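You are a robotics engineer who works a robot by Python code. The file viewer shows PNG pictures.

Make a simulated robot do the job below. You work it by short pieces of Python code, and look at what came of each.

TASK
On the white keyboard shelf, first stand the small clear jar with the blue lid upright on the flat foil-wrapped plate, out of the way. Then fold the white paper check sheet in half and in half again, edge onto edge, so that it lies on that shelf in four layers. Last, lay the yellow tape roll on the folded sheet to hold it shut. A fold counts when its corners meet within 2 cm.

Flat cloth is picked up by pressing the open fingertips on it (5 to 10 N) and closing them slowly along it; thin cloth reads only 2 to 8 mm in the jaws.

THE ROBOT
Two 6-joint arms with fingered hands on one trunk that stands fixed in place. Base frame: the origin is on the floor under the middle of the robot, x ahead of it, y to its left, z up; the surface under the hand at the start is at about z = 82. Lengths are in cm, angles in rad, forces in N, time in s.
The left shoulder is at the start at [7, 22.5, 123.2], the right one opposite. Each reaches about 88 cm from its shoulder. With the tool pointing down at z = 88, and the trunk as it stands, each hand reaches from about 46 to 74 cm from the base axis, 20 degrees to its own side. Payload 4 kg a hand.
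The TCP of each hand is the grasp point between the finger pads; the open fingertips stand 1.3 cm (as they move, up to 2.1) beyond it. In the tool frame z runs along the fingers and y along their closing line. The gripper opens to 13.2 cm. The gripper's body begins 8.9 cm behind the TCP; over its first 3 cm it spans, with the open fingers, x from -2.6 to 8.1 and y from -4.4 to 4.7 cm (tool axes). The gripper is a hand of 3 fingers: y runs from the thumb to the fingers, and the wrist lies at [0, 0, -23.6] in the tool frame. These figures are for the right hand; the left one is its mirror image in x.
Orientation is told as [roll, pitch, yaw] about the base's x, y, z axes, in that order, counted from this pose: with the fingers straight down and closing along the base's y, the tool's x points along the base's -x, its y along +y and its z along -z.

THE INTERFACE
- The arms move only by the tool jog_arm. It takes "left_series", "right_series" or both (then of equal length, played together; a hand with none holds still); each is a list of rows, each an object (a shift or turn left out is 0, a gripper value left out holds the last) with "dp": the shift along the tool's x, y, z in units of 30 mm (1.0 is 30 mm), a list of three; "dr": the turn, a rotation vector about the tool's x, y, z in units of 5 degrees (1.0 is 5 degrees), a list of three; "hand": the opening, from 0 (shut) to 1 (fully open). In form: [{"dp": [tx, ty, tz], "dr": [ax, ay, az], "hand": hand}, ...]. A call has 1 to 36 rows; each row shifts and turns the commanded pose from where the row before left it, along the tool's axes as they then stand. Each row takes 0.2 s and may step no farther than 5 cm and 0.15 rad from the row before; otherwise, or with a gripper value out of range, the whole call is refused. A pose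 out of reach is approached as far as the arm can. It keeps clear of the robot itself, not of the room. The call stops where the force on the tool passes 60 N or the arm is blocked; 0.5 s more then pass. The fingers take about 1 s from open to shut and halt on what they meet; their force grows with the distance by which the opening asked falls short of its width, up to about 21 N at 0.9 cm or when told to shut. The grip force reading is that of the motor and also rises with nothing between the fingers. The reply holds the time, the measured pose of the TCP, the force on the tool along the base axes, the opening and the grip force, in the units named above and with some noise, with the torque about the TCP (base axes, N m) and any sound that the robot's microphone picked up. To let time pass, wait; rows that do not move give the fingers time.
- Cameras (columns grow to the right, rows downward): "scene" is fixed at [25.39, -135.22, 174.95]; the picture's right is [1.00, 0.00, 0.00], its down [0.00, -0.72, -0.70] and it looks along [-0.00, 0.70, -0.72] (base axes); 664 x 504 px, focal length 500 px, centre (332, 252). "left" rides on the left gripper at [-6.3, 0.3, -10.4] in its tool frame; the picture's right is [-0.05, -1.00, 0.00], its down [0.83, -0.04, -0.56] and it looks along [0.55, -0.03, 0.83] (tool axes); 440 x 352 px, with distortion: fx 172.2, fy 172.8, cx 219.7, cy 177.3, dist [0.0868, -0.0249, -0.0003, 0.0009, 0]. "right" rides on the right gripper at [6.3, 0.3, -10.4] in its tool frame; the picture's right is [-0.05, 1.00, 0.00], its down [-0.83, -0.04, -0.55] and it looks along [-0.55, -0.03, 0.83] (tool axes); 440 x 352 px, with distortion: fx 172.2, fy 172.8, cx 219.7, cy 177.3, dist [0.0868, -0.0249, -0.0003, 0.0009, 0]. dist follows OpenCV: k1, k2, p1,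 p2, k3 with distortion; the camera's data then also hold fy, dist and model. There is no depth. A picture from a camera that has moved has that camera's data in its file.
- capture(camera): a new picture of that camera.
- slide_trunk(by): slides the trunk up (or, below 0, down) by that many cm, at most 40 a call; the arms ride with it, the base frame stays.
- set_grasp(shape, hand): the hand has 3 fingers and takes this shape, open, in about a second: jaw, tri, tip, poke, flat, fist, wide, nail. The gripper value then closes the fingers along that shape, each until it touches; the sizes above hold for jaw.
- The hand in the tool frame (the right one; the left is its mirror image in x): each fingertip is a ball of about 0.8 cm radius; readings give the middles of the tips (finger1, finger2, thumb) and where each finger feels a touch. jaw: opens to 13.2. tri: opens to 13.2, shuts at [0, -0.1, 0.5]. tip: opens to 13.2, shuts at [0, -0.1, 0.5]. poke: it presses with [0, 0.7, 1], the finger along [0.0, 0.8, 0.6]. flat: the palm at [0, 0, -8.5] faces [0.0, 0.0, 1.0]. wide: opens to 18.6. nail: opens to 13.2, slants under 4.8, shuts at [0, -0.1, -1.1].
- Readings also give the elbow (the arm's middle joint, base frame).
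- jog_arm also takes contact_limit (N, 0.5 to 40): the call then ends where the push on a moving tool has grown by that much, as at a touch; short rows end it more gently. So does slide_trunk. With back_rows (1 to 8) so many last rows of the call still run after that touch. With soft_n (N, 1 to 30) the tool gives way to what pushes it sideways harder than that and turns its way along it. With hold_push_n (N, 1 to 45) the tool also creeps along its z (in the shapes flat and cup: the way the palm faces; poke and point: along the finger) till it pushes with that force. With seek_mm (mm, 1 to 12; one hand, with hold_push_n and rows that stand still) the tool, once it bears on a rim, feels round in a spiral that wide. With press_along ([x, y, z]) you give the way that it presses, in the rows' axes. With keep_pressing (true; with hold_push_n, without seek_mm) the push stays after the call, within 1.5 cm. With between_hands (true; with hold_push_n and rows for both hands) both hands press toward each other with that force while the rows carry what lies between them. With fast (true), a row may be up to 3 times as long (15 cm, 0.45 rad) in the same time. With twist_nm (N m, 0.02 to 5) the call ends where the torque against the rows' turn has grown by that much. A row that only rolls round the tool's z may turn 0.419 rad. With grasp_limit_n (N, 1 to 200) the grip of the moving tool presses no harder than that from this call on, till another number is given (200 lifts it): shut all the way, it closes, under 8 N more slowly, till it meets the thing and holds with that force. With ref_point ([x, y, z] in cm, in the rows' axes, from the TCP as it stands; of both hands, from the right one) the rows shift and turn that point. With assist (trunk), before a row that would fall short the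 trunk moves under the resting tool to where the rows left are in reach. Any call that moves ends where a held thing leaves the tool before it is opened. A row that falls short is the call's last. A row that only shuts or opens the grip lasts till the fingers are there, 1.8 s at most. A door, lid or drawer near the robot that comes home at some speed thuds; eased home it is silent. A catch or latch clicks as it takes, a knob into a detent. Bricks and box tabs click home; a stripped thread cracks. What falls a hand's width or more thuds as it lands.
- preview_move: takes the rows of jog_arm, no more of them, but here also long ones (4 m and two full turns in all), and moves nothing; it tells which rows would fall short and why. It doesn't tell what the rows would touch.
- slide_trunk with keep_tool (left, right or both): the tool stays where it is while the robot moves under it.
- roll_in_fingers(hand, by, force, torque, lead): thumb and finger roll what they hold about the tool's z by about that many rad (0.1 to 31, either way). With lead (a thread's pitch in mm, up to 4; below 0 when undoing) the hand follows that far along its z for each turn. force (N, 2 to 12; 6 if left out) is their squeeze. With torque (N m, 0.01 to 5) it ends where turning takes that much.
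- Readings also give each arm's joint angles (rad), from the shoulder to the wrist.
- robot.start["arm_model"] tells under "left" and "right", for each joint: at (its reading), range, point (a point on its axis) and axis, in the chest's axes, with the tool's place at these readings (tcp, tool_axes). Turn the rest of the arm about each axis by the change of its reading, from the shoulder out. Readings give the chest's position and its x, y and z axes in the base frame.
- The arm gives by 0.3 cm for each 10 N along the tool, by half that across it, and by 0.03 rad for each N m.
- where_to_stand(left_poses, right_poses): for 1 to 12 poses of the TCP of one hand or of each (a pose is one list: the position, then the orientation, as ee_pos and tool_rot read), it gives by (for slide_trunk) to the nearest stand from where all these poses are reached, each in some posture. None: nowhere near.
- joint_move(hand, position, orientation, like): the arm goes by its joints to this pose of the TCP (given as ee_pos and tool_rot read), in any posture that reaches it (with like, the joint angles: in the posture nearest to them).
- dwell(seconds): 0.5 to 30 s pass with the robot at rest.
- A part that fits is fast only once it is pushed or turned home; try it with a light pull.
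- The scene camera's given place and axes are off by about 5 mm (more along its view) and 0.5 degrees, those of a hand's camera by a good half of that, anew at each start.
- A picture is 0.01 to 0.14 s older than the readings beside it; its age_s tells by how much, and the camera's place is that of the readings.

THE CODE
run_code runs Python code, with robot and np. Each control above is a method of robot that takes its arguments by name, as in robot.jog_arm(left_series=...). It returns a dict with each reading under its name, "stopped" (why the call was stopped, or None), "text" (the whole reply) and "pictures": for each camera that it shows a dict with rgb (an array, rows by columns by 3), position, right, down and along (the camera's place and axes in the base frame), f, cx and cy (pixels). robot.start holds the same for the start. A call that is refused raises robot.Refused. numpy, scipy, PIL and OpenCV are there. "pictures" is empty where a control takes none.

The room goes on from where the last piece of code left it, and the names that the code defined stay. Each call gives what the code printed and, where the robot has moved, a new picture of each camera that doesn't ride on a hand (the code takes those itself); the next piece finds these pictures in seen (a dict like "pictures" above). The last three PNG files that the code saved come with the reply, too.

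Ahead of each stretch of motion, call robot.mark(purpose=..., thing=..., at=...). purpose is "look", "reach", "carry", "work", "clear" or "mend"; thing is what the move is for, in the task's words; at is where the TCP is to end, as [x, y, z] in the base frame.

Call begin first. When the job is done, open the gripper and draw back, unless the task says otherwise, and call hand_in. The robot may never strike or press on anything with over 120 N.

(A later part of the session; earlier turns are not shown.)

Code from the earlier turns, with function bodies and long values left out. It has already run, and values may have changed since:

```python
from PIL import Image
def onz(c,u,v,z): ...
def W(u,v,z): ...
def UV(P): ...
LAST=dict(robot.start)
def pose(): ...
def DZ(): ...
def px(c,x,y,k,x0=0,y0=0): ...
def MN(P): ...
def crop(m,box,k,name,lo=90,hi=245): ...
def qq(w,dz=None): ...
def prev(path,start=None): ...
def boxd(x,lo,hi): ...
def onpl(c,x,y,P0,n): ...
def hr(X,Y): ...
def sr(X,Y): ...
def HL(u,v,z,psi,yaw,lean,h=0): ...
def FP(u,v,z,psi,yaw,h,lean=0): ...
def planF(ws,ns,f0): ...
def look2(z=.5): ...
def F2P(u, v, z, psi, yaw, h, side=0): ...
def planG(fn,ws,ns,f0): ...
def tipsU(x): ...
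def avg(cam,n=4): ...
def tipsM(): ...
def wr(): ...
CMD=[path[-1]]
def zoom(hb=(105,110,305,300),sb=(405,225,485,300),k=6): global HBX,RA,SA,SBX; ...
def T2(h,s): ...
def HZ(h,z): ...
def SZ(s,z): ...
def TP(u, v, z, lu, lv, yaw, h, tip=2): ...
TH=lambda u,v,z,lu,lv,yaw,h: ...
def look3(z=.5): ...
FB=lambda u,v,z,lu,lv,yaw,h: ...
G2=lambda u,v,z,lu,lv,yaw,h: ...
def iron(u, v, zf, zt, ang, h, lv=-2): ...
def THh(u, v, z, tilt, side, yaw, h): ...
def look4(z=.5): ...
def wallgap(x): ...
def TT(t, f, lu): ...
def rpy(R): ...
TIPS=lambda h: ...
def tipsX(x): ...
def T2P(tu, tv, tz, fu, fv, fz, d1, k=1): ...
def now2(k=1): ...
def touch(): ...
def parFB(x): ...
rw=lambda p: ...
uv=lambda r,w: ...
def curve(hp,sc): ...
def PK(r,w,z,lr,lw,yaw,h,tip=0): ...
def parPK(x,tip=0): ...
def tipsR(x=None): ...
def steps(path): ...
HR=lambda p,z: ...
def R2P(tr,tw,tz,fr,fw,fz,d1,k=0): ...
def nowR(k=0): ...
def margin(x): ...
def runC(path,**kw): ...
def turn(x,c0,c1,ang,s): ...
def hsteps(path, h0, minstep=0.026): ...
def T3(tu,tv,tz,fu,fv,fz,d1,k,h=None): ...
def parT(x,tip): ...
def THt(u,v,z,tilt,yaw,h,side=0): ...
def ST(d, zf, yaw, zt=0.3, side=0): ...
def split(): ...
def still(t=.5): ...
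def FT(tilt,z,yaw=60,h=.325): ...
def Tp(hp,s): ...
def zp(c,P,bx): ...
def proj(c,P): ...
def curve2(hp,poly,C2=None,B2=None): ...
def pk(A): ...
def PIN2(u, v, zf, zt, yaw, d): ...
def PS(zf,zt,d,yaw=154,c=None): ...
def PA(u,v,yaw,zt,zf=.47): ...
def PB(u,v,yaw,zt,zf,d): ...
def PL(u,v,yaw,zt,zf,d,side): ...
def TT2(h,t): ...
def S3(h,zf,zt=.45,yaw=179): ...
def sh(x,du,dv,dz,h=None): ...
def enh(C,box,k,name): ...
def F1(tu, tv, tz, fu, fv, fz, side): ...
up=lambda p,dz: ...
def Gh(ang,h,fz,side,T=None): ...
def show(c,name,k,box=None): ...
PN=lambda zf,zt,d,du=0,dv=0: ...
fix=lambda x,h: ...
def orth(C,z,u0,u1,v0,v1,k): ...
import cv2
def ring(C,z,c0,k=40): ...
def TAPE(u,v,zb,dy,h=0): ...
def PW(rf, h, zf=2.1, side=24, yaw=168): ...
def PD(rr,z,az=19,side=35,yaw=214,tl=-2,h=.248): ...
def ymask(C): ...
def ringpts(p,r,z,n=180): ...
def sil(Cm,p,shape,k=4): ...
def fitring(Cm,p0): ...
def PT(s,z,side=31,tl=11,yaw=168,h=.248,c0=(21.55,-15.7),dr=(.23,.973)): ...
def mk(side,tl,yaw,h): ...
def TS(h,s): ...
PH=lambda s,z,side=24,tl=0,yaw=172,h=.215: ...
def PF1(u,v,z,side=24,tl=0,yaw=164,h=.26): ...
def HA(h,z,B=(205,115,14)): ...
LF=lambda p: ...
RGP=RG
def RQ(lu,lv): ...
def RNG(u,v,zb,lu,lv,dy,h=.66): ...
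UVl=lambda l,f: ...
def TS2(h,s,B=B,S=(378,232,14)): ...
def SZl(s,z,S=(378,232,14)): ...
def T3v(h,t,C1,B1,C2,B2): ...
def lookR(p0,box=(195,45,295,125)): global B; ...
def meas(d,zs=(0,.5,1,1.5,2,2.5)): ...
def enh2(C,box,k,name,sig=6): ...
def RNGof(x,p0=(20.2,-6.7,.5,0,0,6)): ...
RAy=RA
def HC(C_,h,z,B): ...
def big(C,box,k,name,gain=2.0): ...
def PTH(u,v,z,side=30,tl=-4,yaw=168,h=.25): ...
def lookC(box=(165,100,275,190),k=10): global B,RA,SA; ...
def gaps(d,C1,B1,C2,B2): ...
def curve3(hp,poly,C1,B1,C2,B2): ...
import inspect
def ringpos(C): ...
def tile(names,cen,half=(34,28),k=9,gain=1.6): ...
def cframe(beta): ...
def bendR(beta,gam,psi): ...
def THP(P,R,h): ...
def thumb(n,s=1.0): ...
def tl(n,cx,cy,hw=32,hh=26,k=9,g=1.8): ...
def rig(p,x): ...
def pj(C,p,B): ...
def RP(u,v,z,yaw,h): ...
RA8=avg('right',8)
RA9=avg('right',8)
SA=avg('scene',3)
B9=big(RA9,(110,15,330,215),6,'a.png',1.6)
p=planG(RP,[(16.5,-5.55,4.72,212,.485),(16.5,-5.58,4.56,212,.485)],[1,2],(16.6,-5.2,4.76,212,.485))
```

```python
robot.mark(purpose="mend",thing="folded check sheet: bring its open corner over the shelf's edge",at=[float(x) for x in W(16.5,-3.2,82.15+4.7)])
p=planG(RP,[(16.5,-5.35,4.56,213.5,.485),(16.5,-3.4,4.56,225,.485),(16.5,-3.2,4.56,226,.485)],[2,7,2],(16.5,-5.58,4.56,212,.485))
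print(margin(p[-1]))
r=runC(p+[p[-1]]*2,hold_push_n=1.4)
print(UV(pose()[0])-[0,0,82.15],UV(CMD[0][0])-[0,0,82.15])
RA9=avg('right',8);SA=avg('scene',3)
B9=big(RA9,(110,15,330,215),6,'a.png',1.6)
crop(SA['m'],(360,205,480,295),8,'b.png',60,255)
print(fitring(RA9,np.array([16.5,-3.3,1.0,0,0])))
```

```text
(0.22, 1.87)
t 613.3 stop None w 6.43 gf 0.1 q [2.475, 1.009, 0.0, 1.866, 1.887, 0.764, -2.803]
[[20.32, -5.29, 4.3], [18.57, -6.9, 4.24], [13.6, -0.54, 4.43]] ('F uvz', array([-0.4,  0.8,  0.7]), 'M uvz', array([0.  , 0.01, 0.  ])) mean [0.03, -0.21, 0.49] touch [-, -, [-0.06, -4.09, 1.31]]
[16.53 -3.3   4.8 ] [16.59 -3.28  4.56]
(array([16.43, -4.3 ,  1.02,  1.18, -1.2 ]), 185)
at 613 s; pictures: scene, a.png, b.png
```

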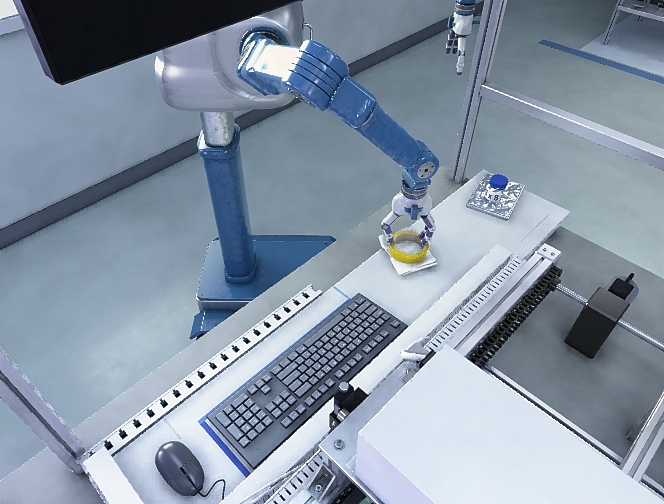

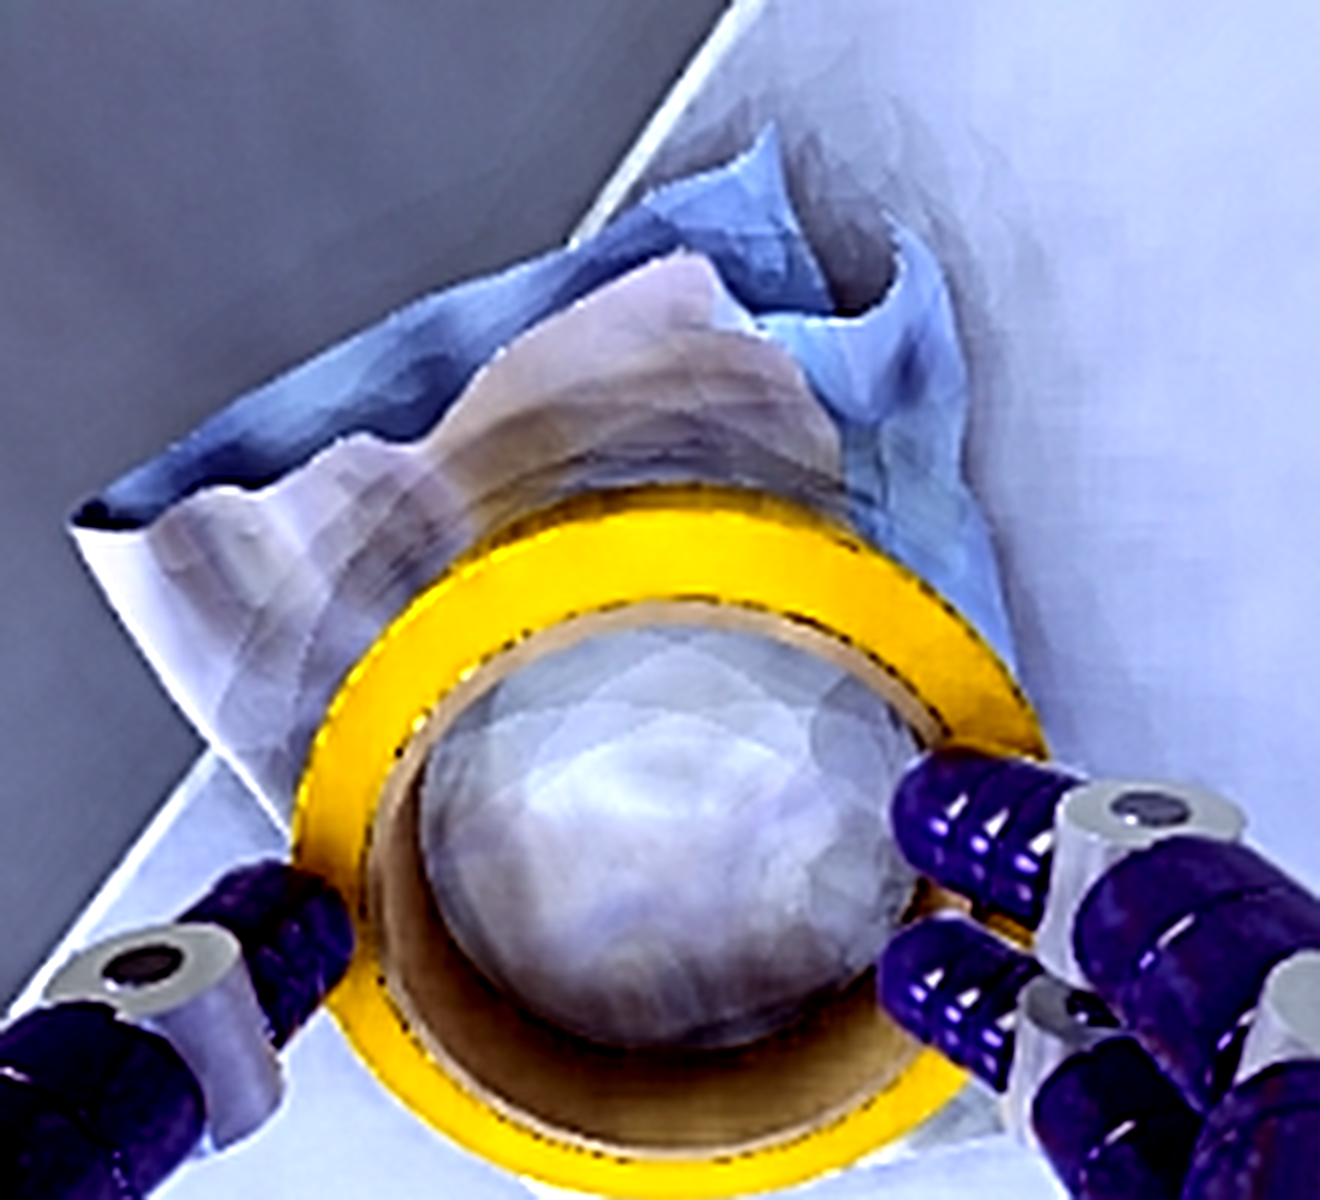

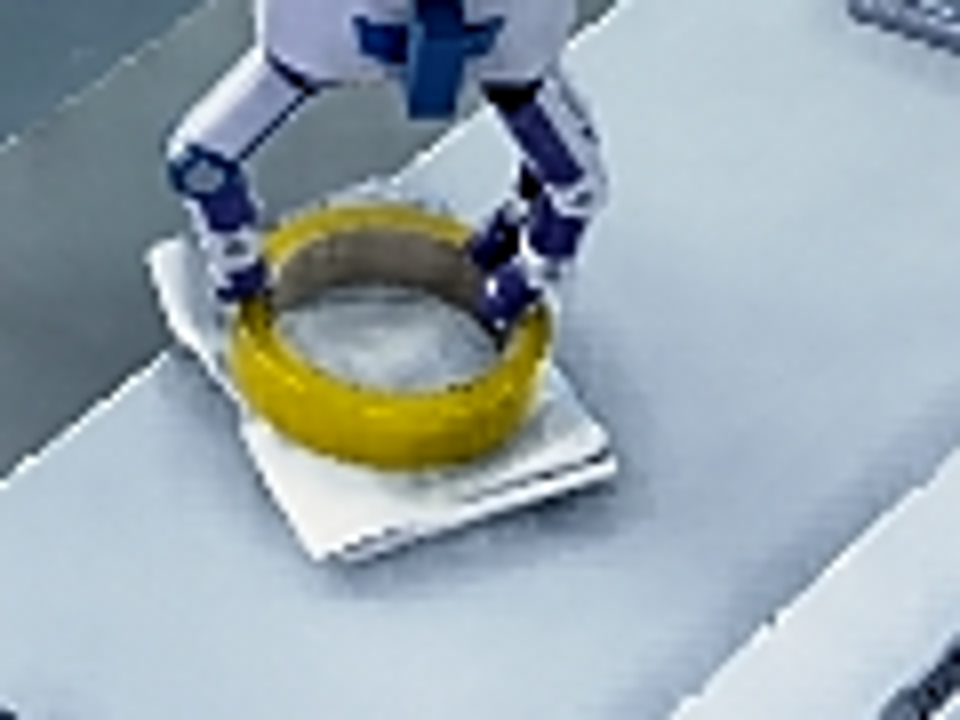

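```python
for n,h,z in (('A',(772,125),.5),('Dp',(885,210),1.5),('Da',(690,252),2.0),('D',(713,325),2.1),('E',(70,522),1.5)): print(n,HC(RA9,h,z,B9))
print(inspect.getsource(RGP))
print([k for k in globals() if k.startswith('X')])
for k in ('RG','XH','XS'):
    v=globals()[k]
    try: print(k,(UV(v[0])-[0,0,82.15]).round(2),v[2],tipsX(v).round(2).tolist())
    except Exception as e: print(k,v)
print(tipsX((RAy['position']*0+0,np.eye(3),0)) if 0 else '')
```

```text
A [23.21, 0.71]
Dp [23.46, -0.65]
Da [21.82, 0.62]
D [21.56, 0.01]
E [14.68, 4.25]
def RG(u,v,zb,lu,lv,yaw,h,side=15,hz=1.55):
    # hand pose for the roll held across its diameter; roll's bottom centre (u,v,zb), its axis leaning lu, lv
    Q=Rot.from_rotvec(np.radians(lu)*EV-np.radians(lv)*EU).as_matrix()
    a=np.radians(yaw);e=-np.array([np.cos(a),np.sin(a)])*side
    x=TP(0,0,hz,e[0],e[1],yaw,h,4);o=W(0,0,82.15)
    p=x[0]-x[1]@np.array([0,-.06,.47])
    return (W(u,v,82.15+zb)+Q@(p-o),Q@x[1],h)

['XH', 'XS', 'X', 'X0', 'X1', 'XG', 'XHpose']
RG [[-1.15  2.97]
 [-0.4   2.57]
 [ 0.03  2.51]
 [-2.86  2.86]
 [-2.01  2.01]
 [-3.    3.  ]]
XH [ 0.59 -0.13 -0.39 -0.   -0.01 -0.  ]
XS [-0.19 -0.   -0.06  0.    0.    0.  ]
at 613 s; pictures: none, as the robot has not moved
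```

```python
CMD[0]=(*pose(),.485)
robot.mark(purpose="reach",thing="yellow tape roll",at=[float(x) for x in W(16.43,-4.3,82.15+3.5)])
G2=lambda u,v,z,yaw,h:RGP(u,v,z,0,0,yaw,h,0,1.9)
p=planG(G2,[(16.5,-3.6,3.2,220,.6),(16.45,-4.3,3.1,195,.84),(16.45,-4.3,2.6,190,.84),(16.45,-4.3,1.12,190,.84)],[2,4,2,3],(16.53,-3.3,2.43,226,.485))
print(tipsX(p[-1]).round(2))
r=runC(p+[p[-1]])
RA=avg('right',6)
B=big(RA,(90,15,350,235),5,'a.png',1.6)
print(fitring(RA,np.array([16.5,-4.3,1.0,0,0])))
```

```text
[[ 18.76 -10.39   2.97]
 [ 16.36 -10.82   2.97]
 [ 15.34   2.01   3.07]]
t 616.1 stop None w 10.86 gf 0.2 q [2.409, 0.976, 0.0, 1.822, 1.929, 0.698, -2.201]
[[18.81, -10.31, 2.64], [16.38, -10.71, 2.76], [15.43, 2.09, 2.77]] ('F uvz', array([ 0.1, -0.8, -0.1]), 'M uvz', array([-0.03, -0.01,  0.  ])) mean None touch None
(array([16.51, -4.17,  1.18,  1.65, -0.47]), 364)
at 616 s; pictures: scene, a.png
```

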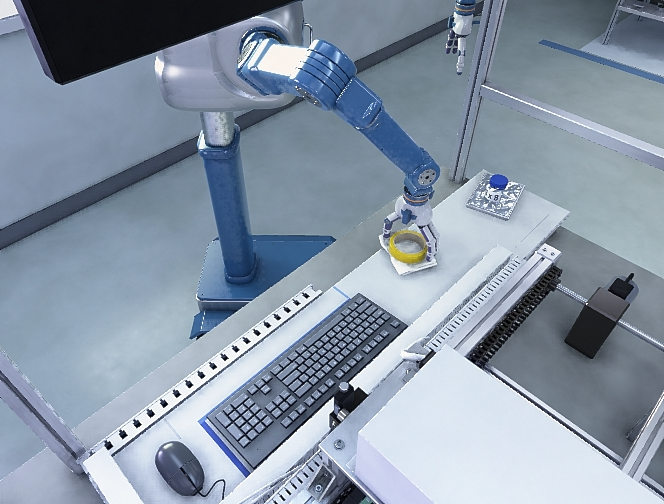

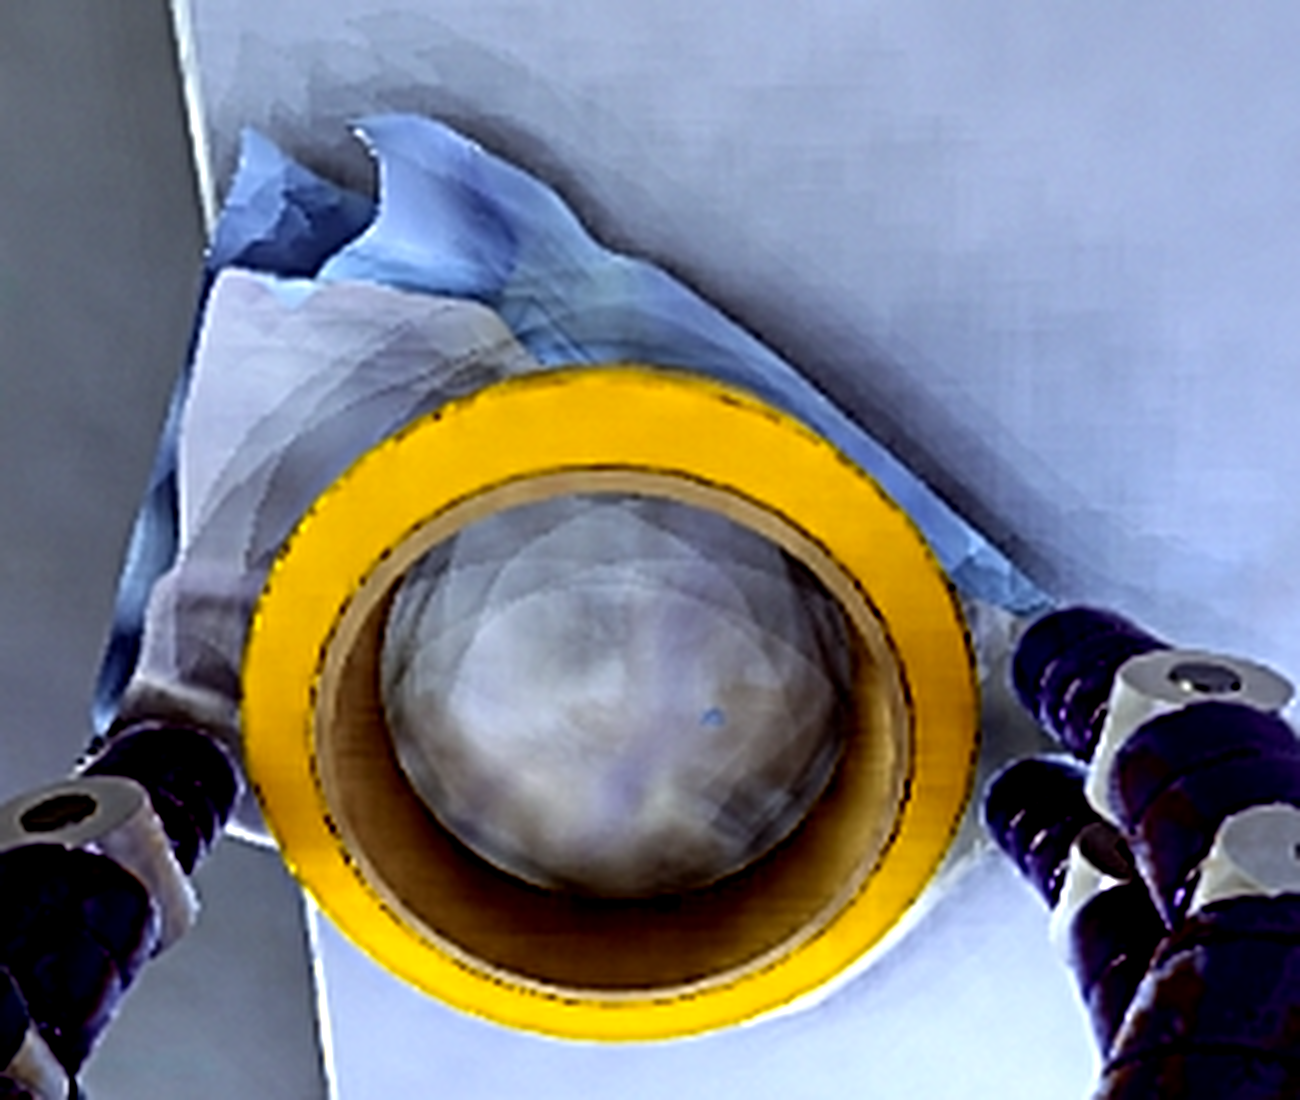

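```python
RA10=RA;B10=B
_=gaps({'A':((772,125),(247,128)),'Dp':((885,210),(350,122)),'Da':((690,252),(224,272)),'D':((713,325),(293,310))},RA9,B9,RA10,B10)
r=runC([fix(CMD[0],.78),fix(CMD[0],.72),fix(CMD[0],.66),fix(CMD[0],.66),fix(CMD[0],.66)],grasp_limit_n=4)
print(UV(pose()[0])-[0,0,82.15])
```

```text
A [23.24, 0.72, 1.01] 0.07
Dp [23.46, -0.62, 1.69] 0.03
Da [21.91, 0.64, 2.46] 0.1
D [21.64, 0.04, 2.18] 0.09
A Dp 3D 1.52  2D 1.36
A Da 3D 1.97  2D 1.33
A D 3D 2.10  2D 1.74
Dp Da 3D 2.14  2D 2.00
Dp D 3D 2.00  2D 1.94
Da D 3D 0.72  2D 0.66
t 618.3 stop None w 9.68 gf 4.0 q [2.409, 0.976, 0.0, 1.822, 1.929, 0.698, -2.203]
[[18.68, -9.76, 2.62], [16.36, -10.08, 2.54], [15.64, 1.19, 2.63]] ('F uvz', array([-0.3,  0.1,  0.4]), 'M uvz', array([-0.02,  0.02,  0.04])) mean [-0.1, 0.31, 0.06] touch [[1.05, 5.02, 0.47], [-1.1, 4.99, 0.6], [0.05, -4.79, 0.36]]
[16.57 -4.35  3.16]
at 618 s; pictures: scene
```

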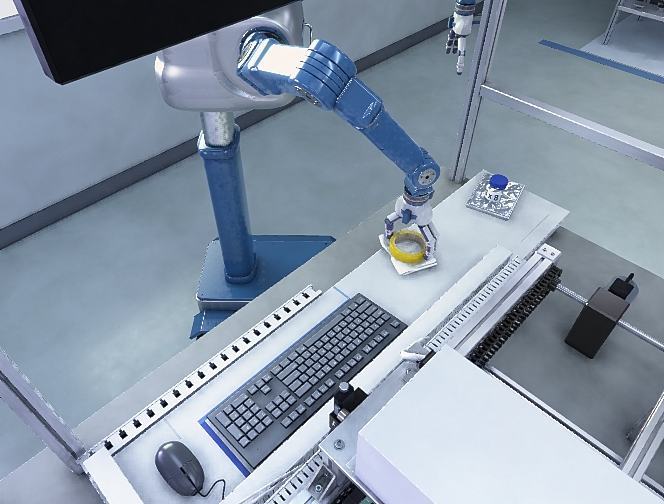

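```python
robot.mark(purpose="mend",thing="folded check sheet: turn its open corner over the shelf's edge",at=[float(x) for x in W(16.5,-5.1,82.15+3.1)])
p=planG(G2,[(16.45,-4.4,1.06,193,.66),(16.45,-5.0,1.04,214,.66),(16.45,-5.05,1.04,217,.66)],[2,6,2],(16.45,-4.3,1.12,190,.66))
r=runC(p+[p[-1]]*2)
print(UV(pose()[0])-[0,0,82.15])
RA=avg('right',6)
B=big(RA,(90,15,350,235),5,'a.png',1.6)
print(fitring(RA,np.array([16.5,-5.0,1.0,0,0])))
```

```text
t 620.9 stop None w 9.76 gf 4.2 q [2.391, 0.96, 0.0, 1.785, 1.984, 0.693, -2.726]
[[20.79, -8.87, 2.63], [18.81, -10.21, 2.61], [13.07, -0.48, 2.72]] ('F uvz', array([-0.1,  0.1, -0.5]), 'M uvz', array([-0.04, -0.01, -0.01])) mean [-0.05, 0.21, -0.07] touch [[0.96, 5.01, 0.55], [-1.05, 5.0, 0.62], [0.0, -4.85, 0.45]]
[16.4  -5.01  3.24]
(array([16.44, -5.22,  1.06,  1.43,  0.04]), 318)
at 621 s; pictures: scene, a.png
```

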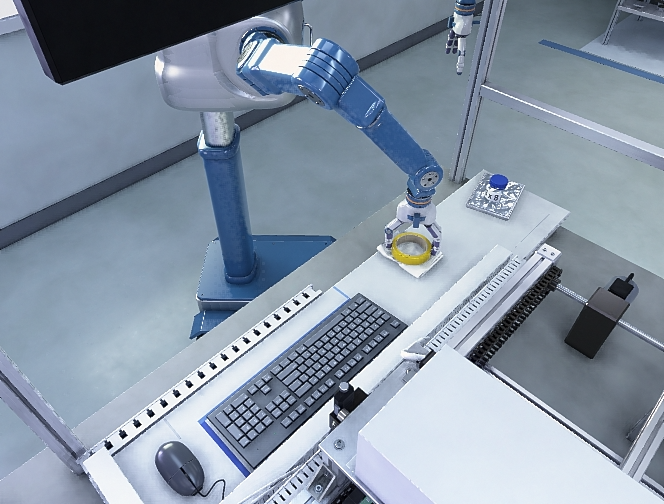

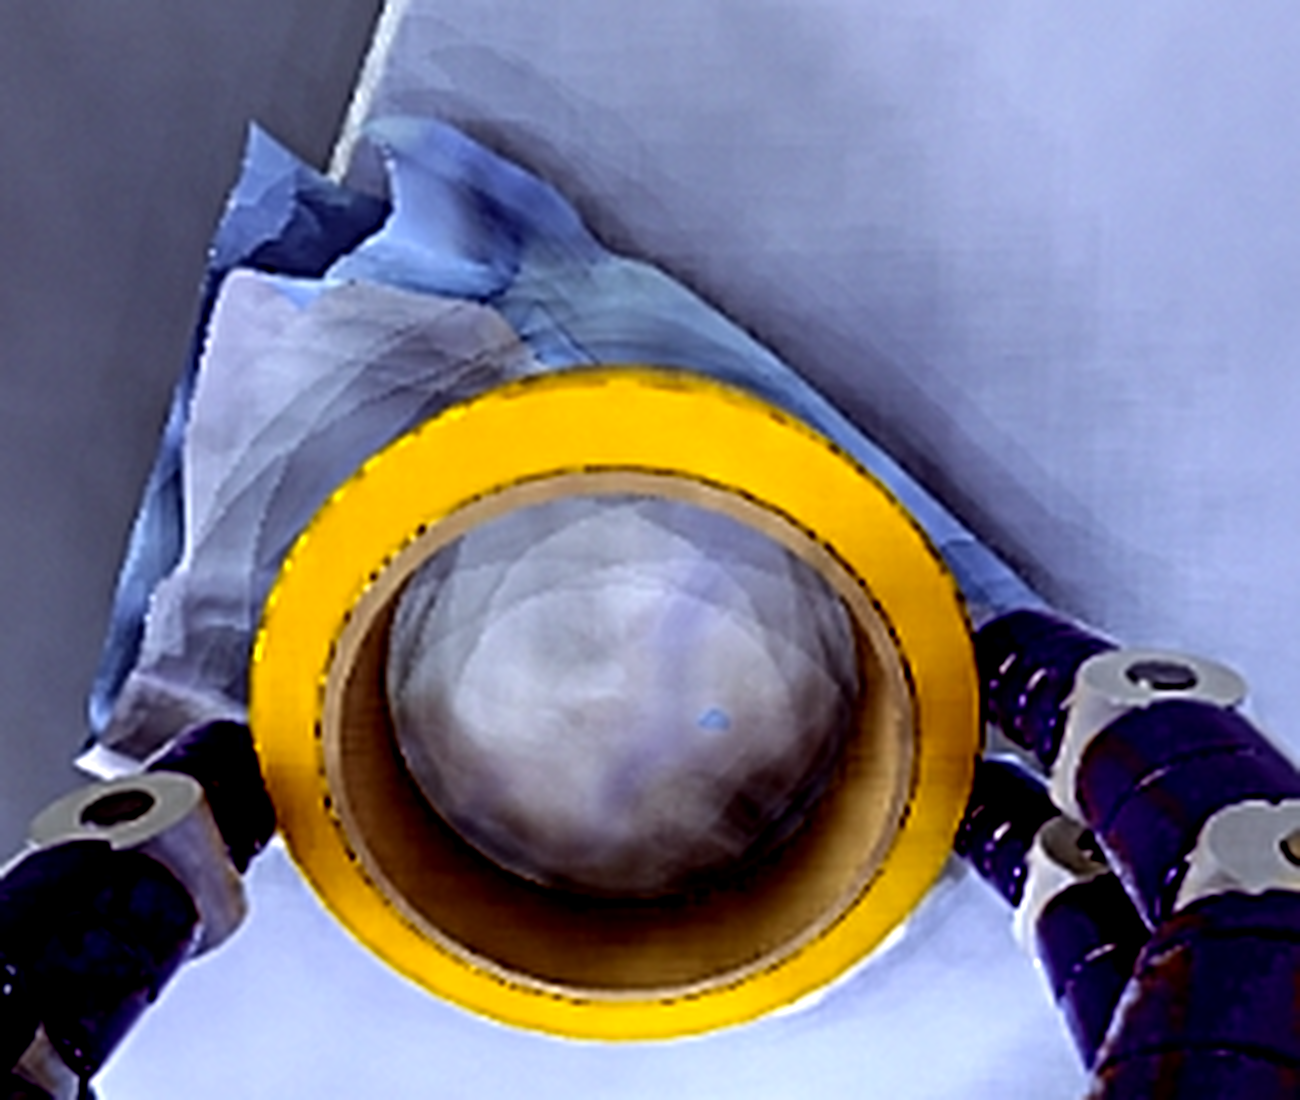

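```python
RA11=RA;B11=B
for n,h,z in (('A',(252,122),.7),('Dp',(360,125),1.6),('Da',(233,272),2.1),('D',(303,310),2.1),('e2',(490,305),1.6),('E',(78,762),1.5)): print(n,HC(RA11,h,z,B11))
def SV(u,v,z,side,yaw,h,tl=0):
    a=np.radians(yaw);d=np.array([-np.sin(a),np.cos(a)]);e=-np.array([np.cos(a),np.sin(a)]);l=side*e+tl*d
    return TP(u,v,z,l[0],l[1],yaw,h,4)
def camp(x): return (UV(x[0]+x[1]@np.array([6.3,.3,-10.4]))-[0,0,82.15]).round(1)
for yaw in (190,205,220):
  for side in (50,60,70):
    a=np.radians(yaw);e=-np.array([np.cos(a),np.sin(a)]);c=np.array([19.5,.7])-4.5*e
    x=SV(c[0],c[1],5.7,side,yaw,.3);print(yaw,side,margin(x),camp(x),tipsX(x)[:,2].round(1))
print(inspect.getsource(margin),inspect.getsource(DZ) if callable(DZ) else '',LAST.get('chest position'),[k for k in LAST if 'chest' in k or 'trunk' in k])
```

```text
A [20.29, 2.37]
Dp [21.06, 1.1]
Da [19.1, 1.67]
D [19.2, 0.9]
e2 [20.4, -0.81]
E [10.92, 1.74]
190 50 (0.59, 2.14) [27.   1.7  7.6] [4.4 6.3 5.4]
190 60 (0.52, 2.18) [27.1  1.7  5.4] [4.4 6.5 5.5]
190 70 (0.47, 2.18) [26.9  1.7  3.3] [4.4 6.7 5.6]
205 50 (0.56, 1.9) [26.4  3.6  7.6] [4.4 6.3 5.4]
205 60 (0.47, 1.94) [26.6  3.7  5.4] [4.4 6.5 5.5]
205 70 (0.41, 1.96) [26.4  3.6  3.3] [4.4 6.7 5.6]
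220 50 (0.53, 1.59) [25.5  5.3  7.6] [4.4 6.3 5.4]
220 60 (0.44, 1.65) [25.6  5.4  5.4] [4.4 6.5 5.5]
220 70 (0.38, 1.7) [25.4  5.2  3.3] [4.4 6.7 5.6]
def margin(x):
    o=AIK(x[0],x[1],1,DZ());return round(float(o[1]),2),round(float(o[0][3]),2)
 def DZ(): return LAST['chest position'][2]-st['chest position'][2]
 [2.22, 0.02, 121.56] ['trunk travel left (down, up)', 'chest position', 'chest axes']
at 621 s; pictures: none, as the robot has not moved
```

```python
robot.mark(purpose="look",thing="corners of the folded check sheet",at=[float(x) for x in W(15.7,-1.4,82.15+5.7)])
r=runC([fix(CMD[0],.8),fix(CMD[0],.83),fix(CMD[0],.83)])
CMD[0]=(*pose(),.83);c0=UV(CMD[0][0])-[0,0,82.15];print(c0)
p=planG(SV,[(16.4,-5.0,5.2,1,217,.83),(16.3,-4.3,6.4,15,216,.72),(15.7,-1.5,6.0,62,210,.3),(15.6,-1.4,5.75,70,210,.25)],[3,3,8,3],(c0[0],c0[1],c0[2],0,217,.83))
print([round(tipsX(x)[:,2].min(),1) for x in p],camp(p[-1]))
r=runC(p+[p[-1]])
RA12=avg('right',12)
Image.fromarray(cv2.resize(RA12['m'].astype(np.uint8),None,fx=2.5,fy=2.5,interpolation=cv2.INTER_LANCZOS4)).rotate(180).save('b.png')
q=np.ravel(proj(RA12,W(19.8,1.2,82.15+1.5))).astype(int);print(q)
B12=big(RA12,(q[0]-65,q[1]-40,q[0]+65,q[1]+40),12,'a.png',1.5);Image.open('a.png').rotate(180).save('a.png')
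```

```text
t 622.5 stop None w 10.91 gf 0.0 q [2.391, 0.96, 0.0, 1.785, 1.984, 0.693, -2.726]
[[21.08, -9.29, 2.56], [19.16, -10.68, 2.65], [12.58, 0.04, 2.89]] ('F uvz', array([-0.8,  0.1,  0.7]), 'M uvz', array([-0.01, -0.  , -0.01])) mean [-0.23, 0.35, 0.23] touch None
[16.4  -5.01  3.23]
[np.float64(3.5), np.float64(4.1), np.float64(4.7), np.float64(5.1), np.float64(5.5), np.float64(5.6), np.float64(5.5), np.float64(5.3), np.float64(5.2), np.float64(5.1), np.float64(5.0), np.float64(4.9), np.float64(4.8), np.float64(4.7), np.float64(4.6), np.float64(4.5), np.float64(4.4)] [26.1  4.3  3.4]
t 626.3 stop None w 3.36 gf 0.0 q [1.857, -0.012, 0.0, 1.707, 1.885, 1.257, -1.691]
[[16.95, -3.7, 4.53], [16.26, -4.1, 6.68], [14.18, 0.37, 5.59]] ('F uvz', array([-0.4,  0.7,  0.1]), 'M uvz', array([-0.01, -0.01,  0.  ])) mean None touch None
[189  93]
at 626 s; pictures: scene, b.png, a.png
```

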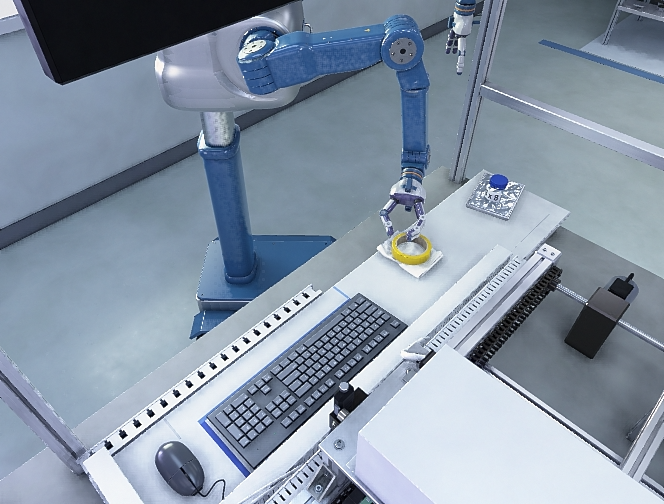

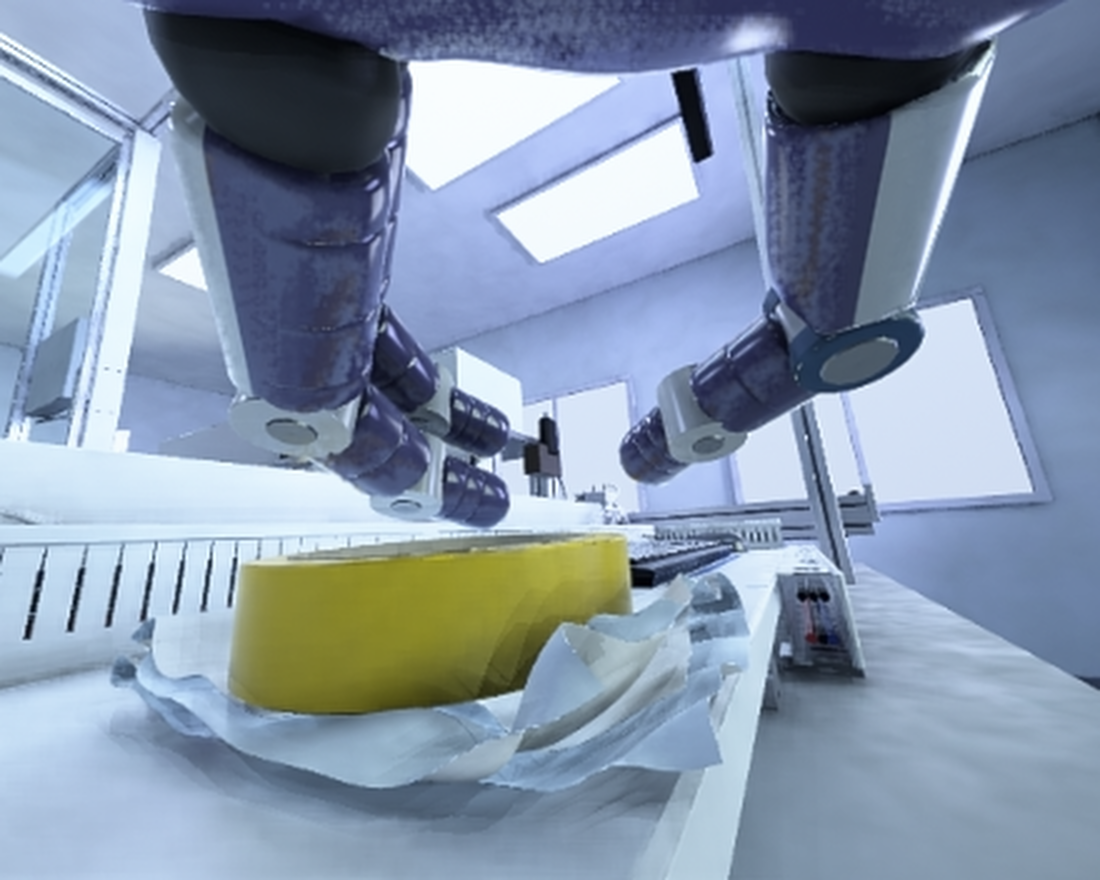

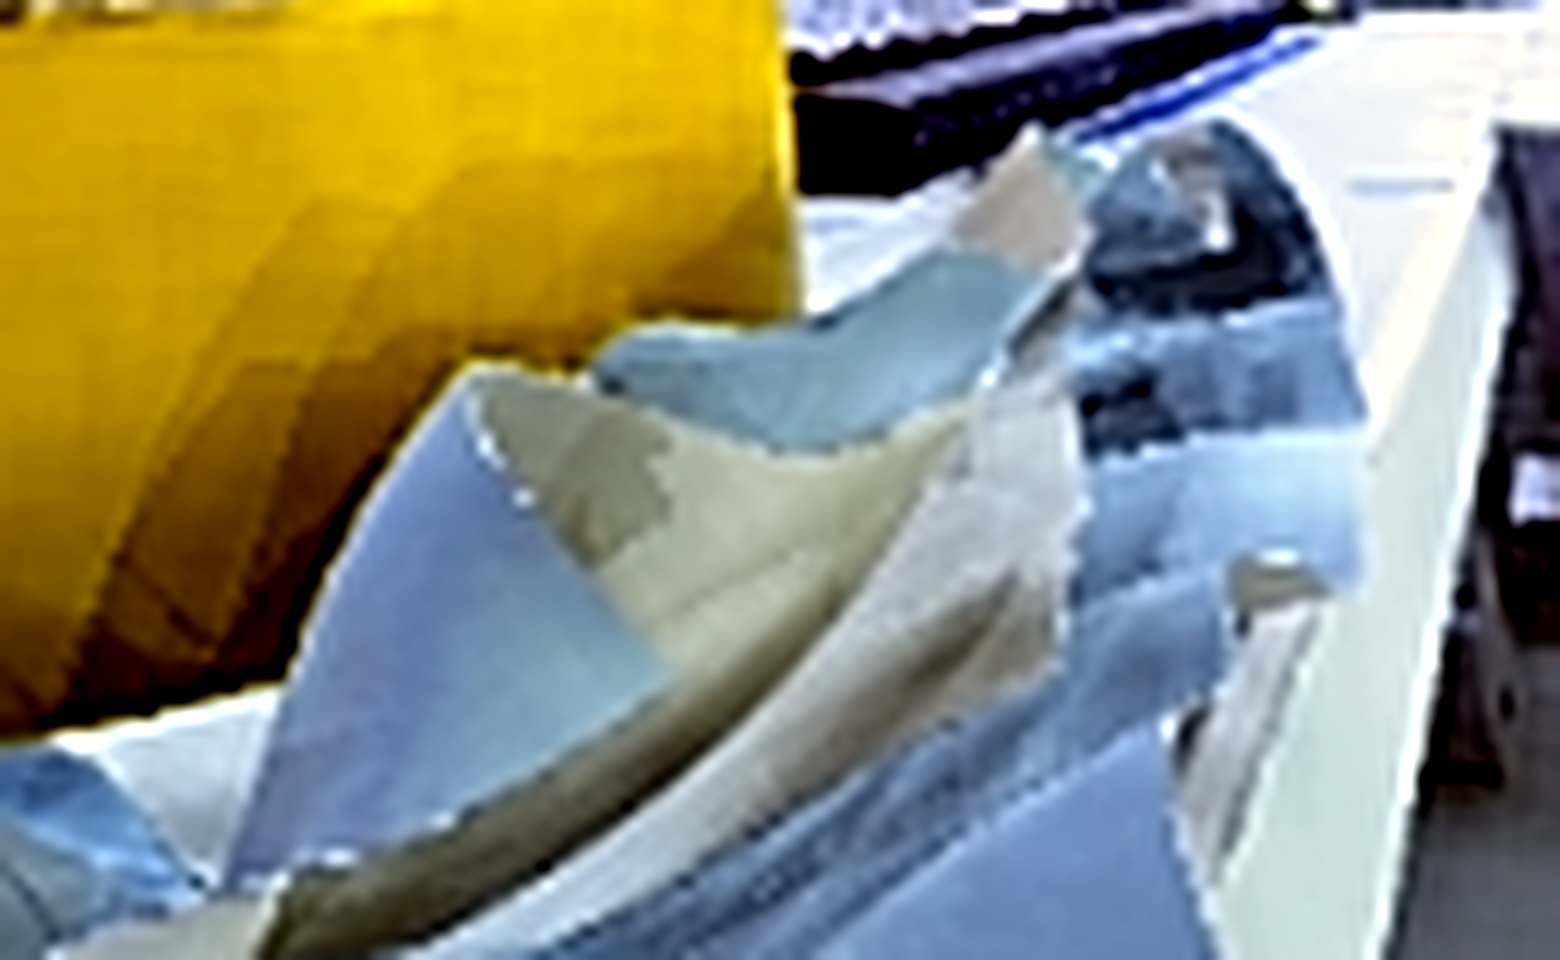

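```python
def viewm(C,box,k,pts,name,gain=1.5,rot=True):
    from PIL import ImageDraw
    B=big(C,box,k,name,gain);im=Image.open(name)
    if rot: im=im.rotate(180)
    d=ImageDraw.Draw(im)
    for n,p in pts.items():
        x,y=pj(C,p,B)
        if rot: x,y=im.size[0]-x,im.size[1]-y
        d.ellipse([x-5,y-5,x+5,y+5],outline=(255,0,0));d.text((x+7,y-5),n,fill=(255,0,0))
    im.save(name);return (*B,im.size if rot else None)
def unrot(h,B): return (B[3][0]-h[0],B[3][1]-h[1]) if len(B)>3 and B[3] else h
B12=viewm(RA12,(130,25,300,135),10,{'A':(20.29,2.37,.7),'Dp':(21.06,1.1,1.6),'Da':(19.1,1.67,2.1),'D':(19.2,.9,2.1),'e2':(20.4,-.81,1.6),'Ap':(19.15,1.6,1.1)},'a.png',1.3)
print(UV(np.array(RA12['position']))-[0,0,82.15])
B11b=viewm(RA11,(125,25,205,95),14,{},'b.png',1.8,False)
```

```text
[26.98  3.86  3.12]
at 626 s; pictures: a.png, b.png
```

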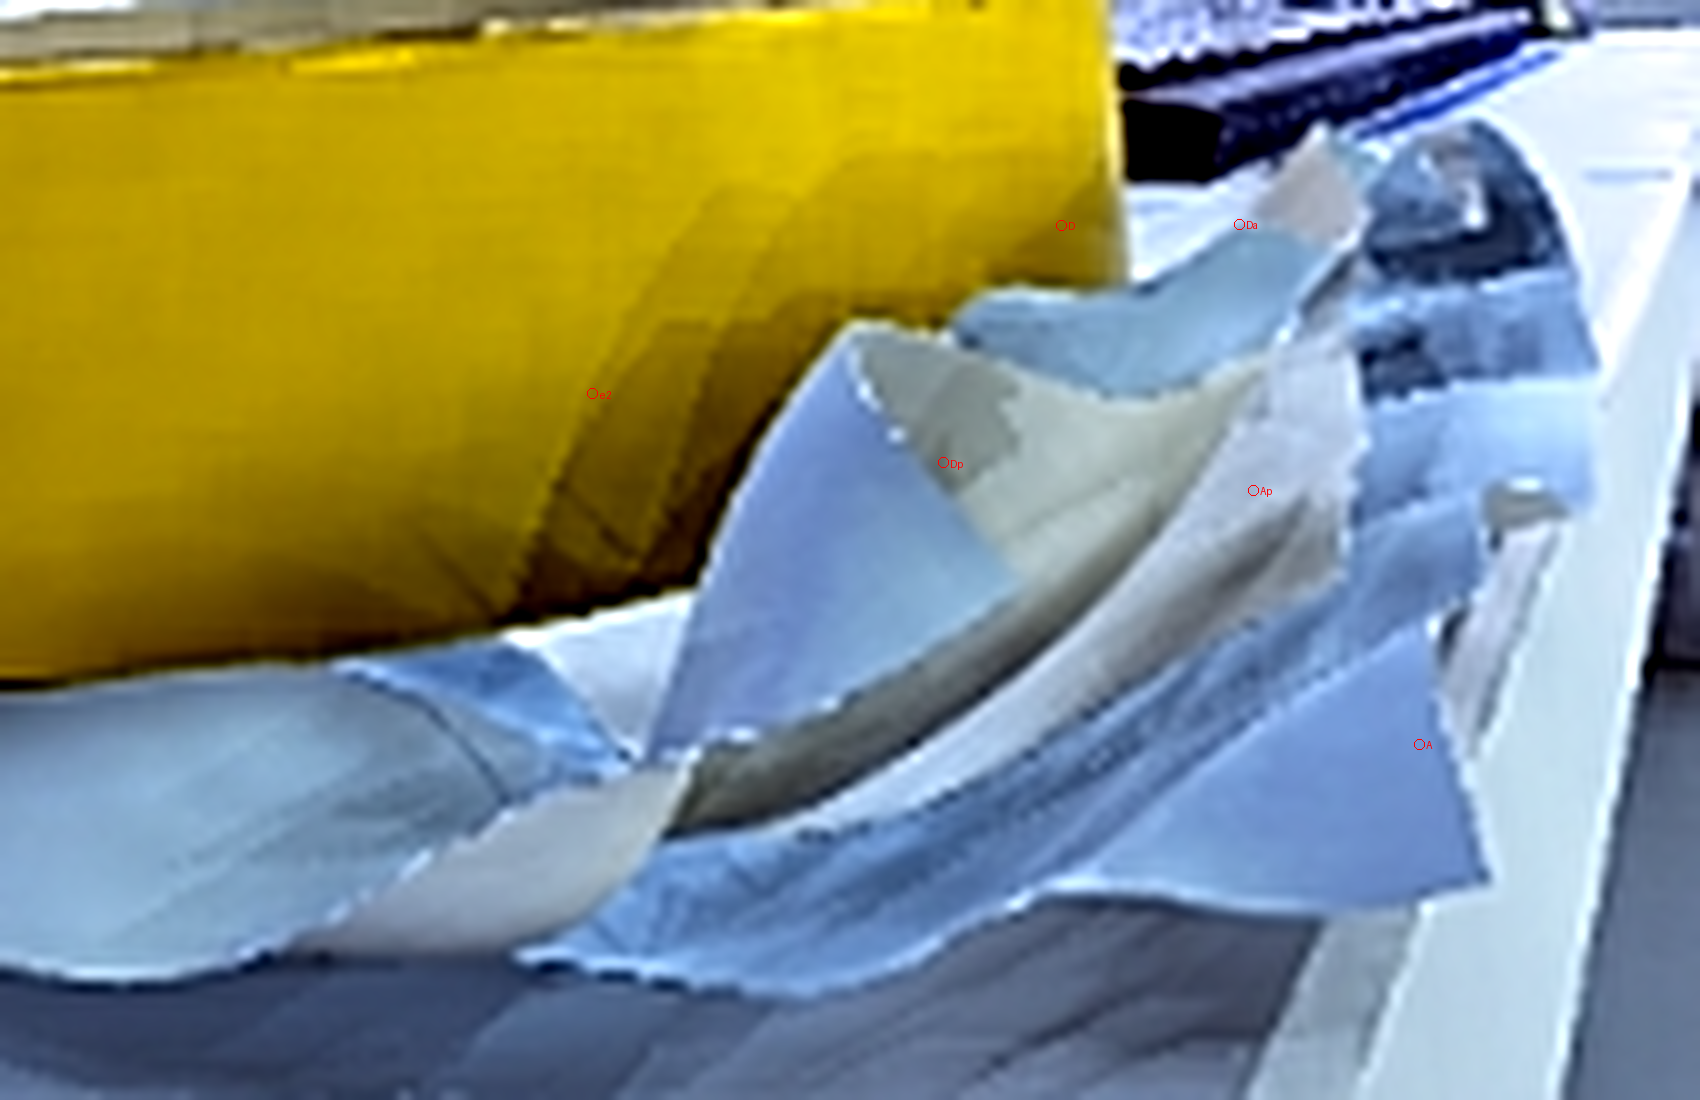

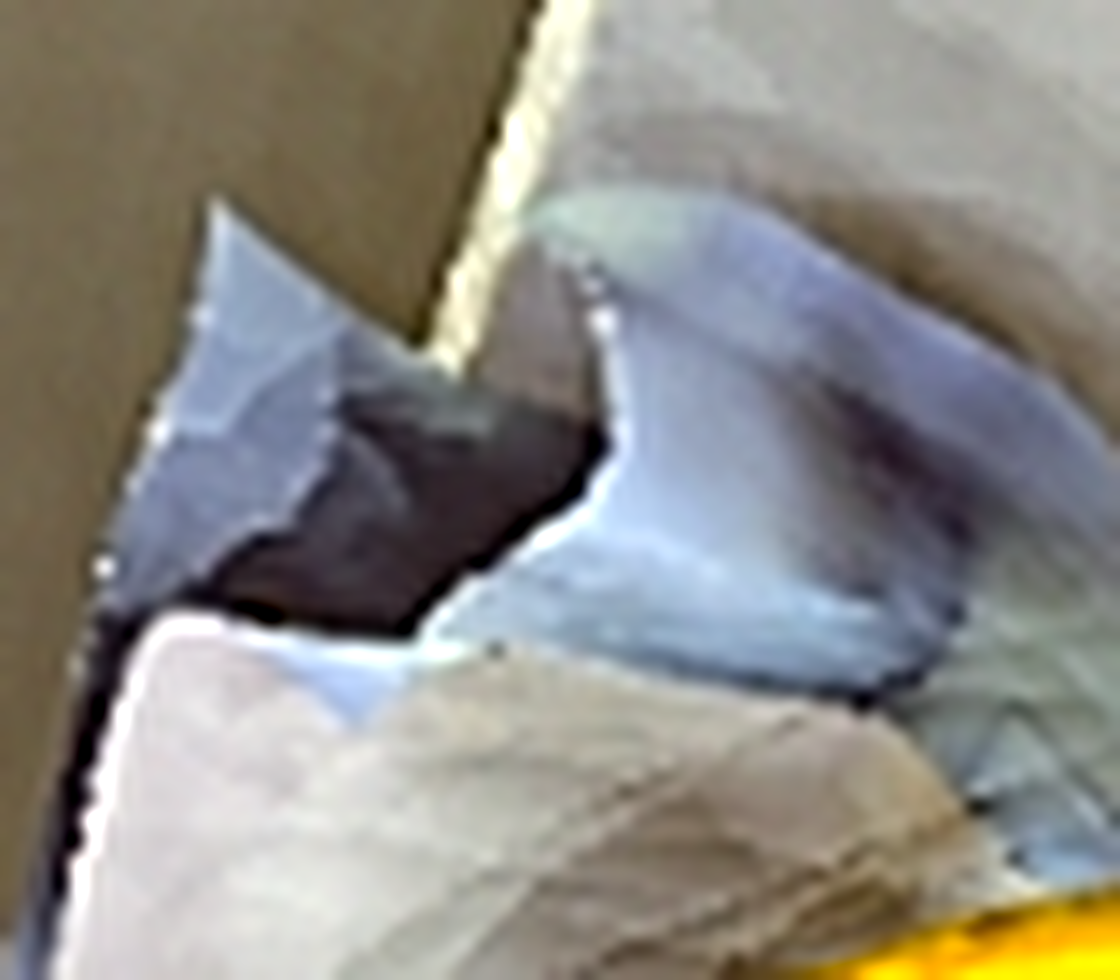

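```python
def G3(d,C1,B1,C2,B2,show=True):
    P={}
    for n,(h,t) in d.items():
        p,e=T3v(unrot(h,B1),unrot(t,B2),C1,B1,C2,B2);P[n]=np.array(p);print(n,p,e)
    if show:
        ks=[k for k in P if k in ('A','Ap','Dp','D','Da')]
        for i,a in enumerate(ks):
            for b in ks[i+1:]: print(a,b,'3D %.2f  2D %.2f'%(np.linalg.norm(P[a]-P[b]),np.linalg.norm((P[a]-P[b])[:2])))
    return P
P6=G3({'A':((1487,883),(215,200)),'Dp':((1018,582),(530,222)),'Da':((1240,230),(170,620)),'Da2':((1330,245),(150,630)),'D':((1010,288),(355,730)),'peak':((860,325),(610,450))},RA12,B12,RA11,B11b)
print(curve3([unrot(h,B12) for h in [(1050,890),(1300,910),(800,995)]],[(215,200),(440,370),(600,420),(760,480)],RA12,B12,RA11,B11b))
print(curve3([unrot(h,B12) for h in [(1425,625),(1480,560),(1485,495)]],[(215,200),(155,430),(105,570),(40,830)],RA12,B12,RA11,B11b))
print(curve3([unrot(h,B12) for h in [(1330,245),(1240,230),(1140,290),(1020,285),(950,330)]],[(60,950),(130,660),(170,620),(440,660),(520,650),(870,710)],RA12,B12,RA11,B11b))
for t in (7,7.5,8,8.5,9):
    o,d=px(RA12,*unrot((1340,578),B12),B12[2],B12[0],B12[1]);print('Ap',(UV(o+t*d/np.linalg.norm(d))-[0,0,82.15]).round(2))
```

```text
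A [20.24, 2.5, 0.33] 0.0
Dp [20.98, 1.22, 1.22] 0.08
Da [19.11, 1.66, 2.08] 0.01
Da2 [18.96, 1.88, 1.96] 0.13
D [19.22, 0.81, 1.91] 0.17
peak [20.59, 0.51, 1.91] 0.06
A Dp 3D 1.73  2D 1.48
A Da 3D 2.25  2D 1.41
A D 3D 2.53  2D 1.97
Dp Da 3D 2.10  2D 1.92
Dp D 3D 1.93  2D 1.81
Da D 3D 0.87  2D 0.86
[[20.39  1.07  0.15  0.  ]
 [20.21  1.88  0.15  0.  ]
 [20.65  0.23 -0.17  0.03]]
[[19.66  2.31  0.85  0.  ]
 [18.62  2.34  0.78  0.  ]
 [17.97  2.3   0.86  0.  ]]
[[17.93  1.77  1.86  0.  ]
 [19.09  1.67  2.08  0.  ]
 [19.3   1.27  1.87  0.01]
 [19.55  0.81  1.91  0.  ]
 [19.74  0.56  1.76  0.  ]]
Traceback (most recent call last):
  File "code525", line 16, in <module>
    o,d=px(RA12,*unrot((1340,578),B12),B12[2],B12[0],B12[1]);print('Ap',(UV(o+t*d/np.linalg.norm(d))-[0,0,82.15]).round(2))
    ^^^
ValueError: too many values to unpack (expected 2)
at 626 s; pictures: none, as the robot has not moved
```

```python
def atu(C,h,B,**kw):
    r=px(C,*unrot(h,B),B[2],B[0],B[1]);a=UV(onz(*r,82.15))-[0,0,82.15];o=UV(np.array(C['position']))-[0,0,82.15];k,val=list(kw.items())[0];i='uvz'.index(k)
    return (o+(a-o)*(val-o[i])/(a[i]-o[i])).round(2)
for u in (18.8,19,19.2,19.4): print(atu(RA12,(1340,578),B12,u=u))
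# shelf's front edge in this view: top edge (two lines of the bevel)
for h in ((1360,1095),(1480,760),(1690,160),(1255,1095),(1320,925),(1560,1095),(1650,660)): print(h,atu(RA12,h,B12,z=0),atu(RA12,h,B12,v=1.6))
print(fitring(RA12,np.array([16.44,-5.2,1.1,0,0])))
```

```text
[18.8   1.81  0.72]
[19.    1.86  0.77]
[19.2   1.91  0.83]
[19.4   1.96  0.89]
(1360, 1095) [20.84  2.18  0.  ] [18.74  1.6  -1.07]
(1480, 760) [18.41  2.18  0.  ] [15.43  1.6  -1.08]
(1690, 160) [-5.43  2.07  0.  ] [-13.95   1.6   -0.82]
(1255, 1095) [20.96  1.9   0.  ] [20.04  1.6  -0.48]
(1320, 925) [19.95  1.87  0.  ] [18.99  1.6  -0.42]
(1560, 1095) [20.62  2.69  0.  ] [14.66  1.6  -2.92]
(1650, 660) [17.02  2.74  0.  ] [ 6.97  1.6  -3.14]
(array([16.39, -5.12,  0.88,  3.11,  0.25]), 717)
at 626 s; pictures: none, as the robot has not moved
```

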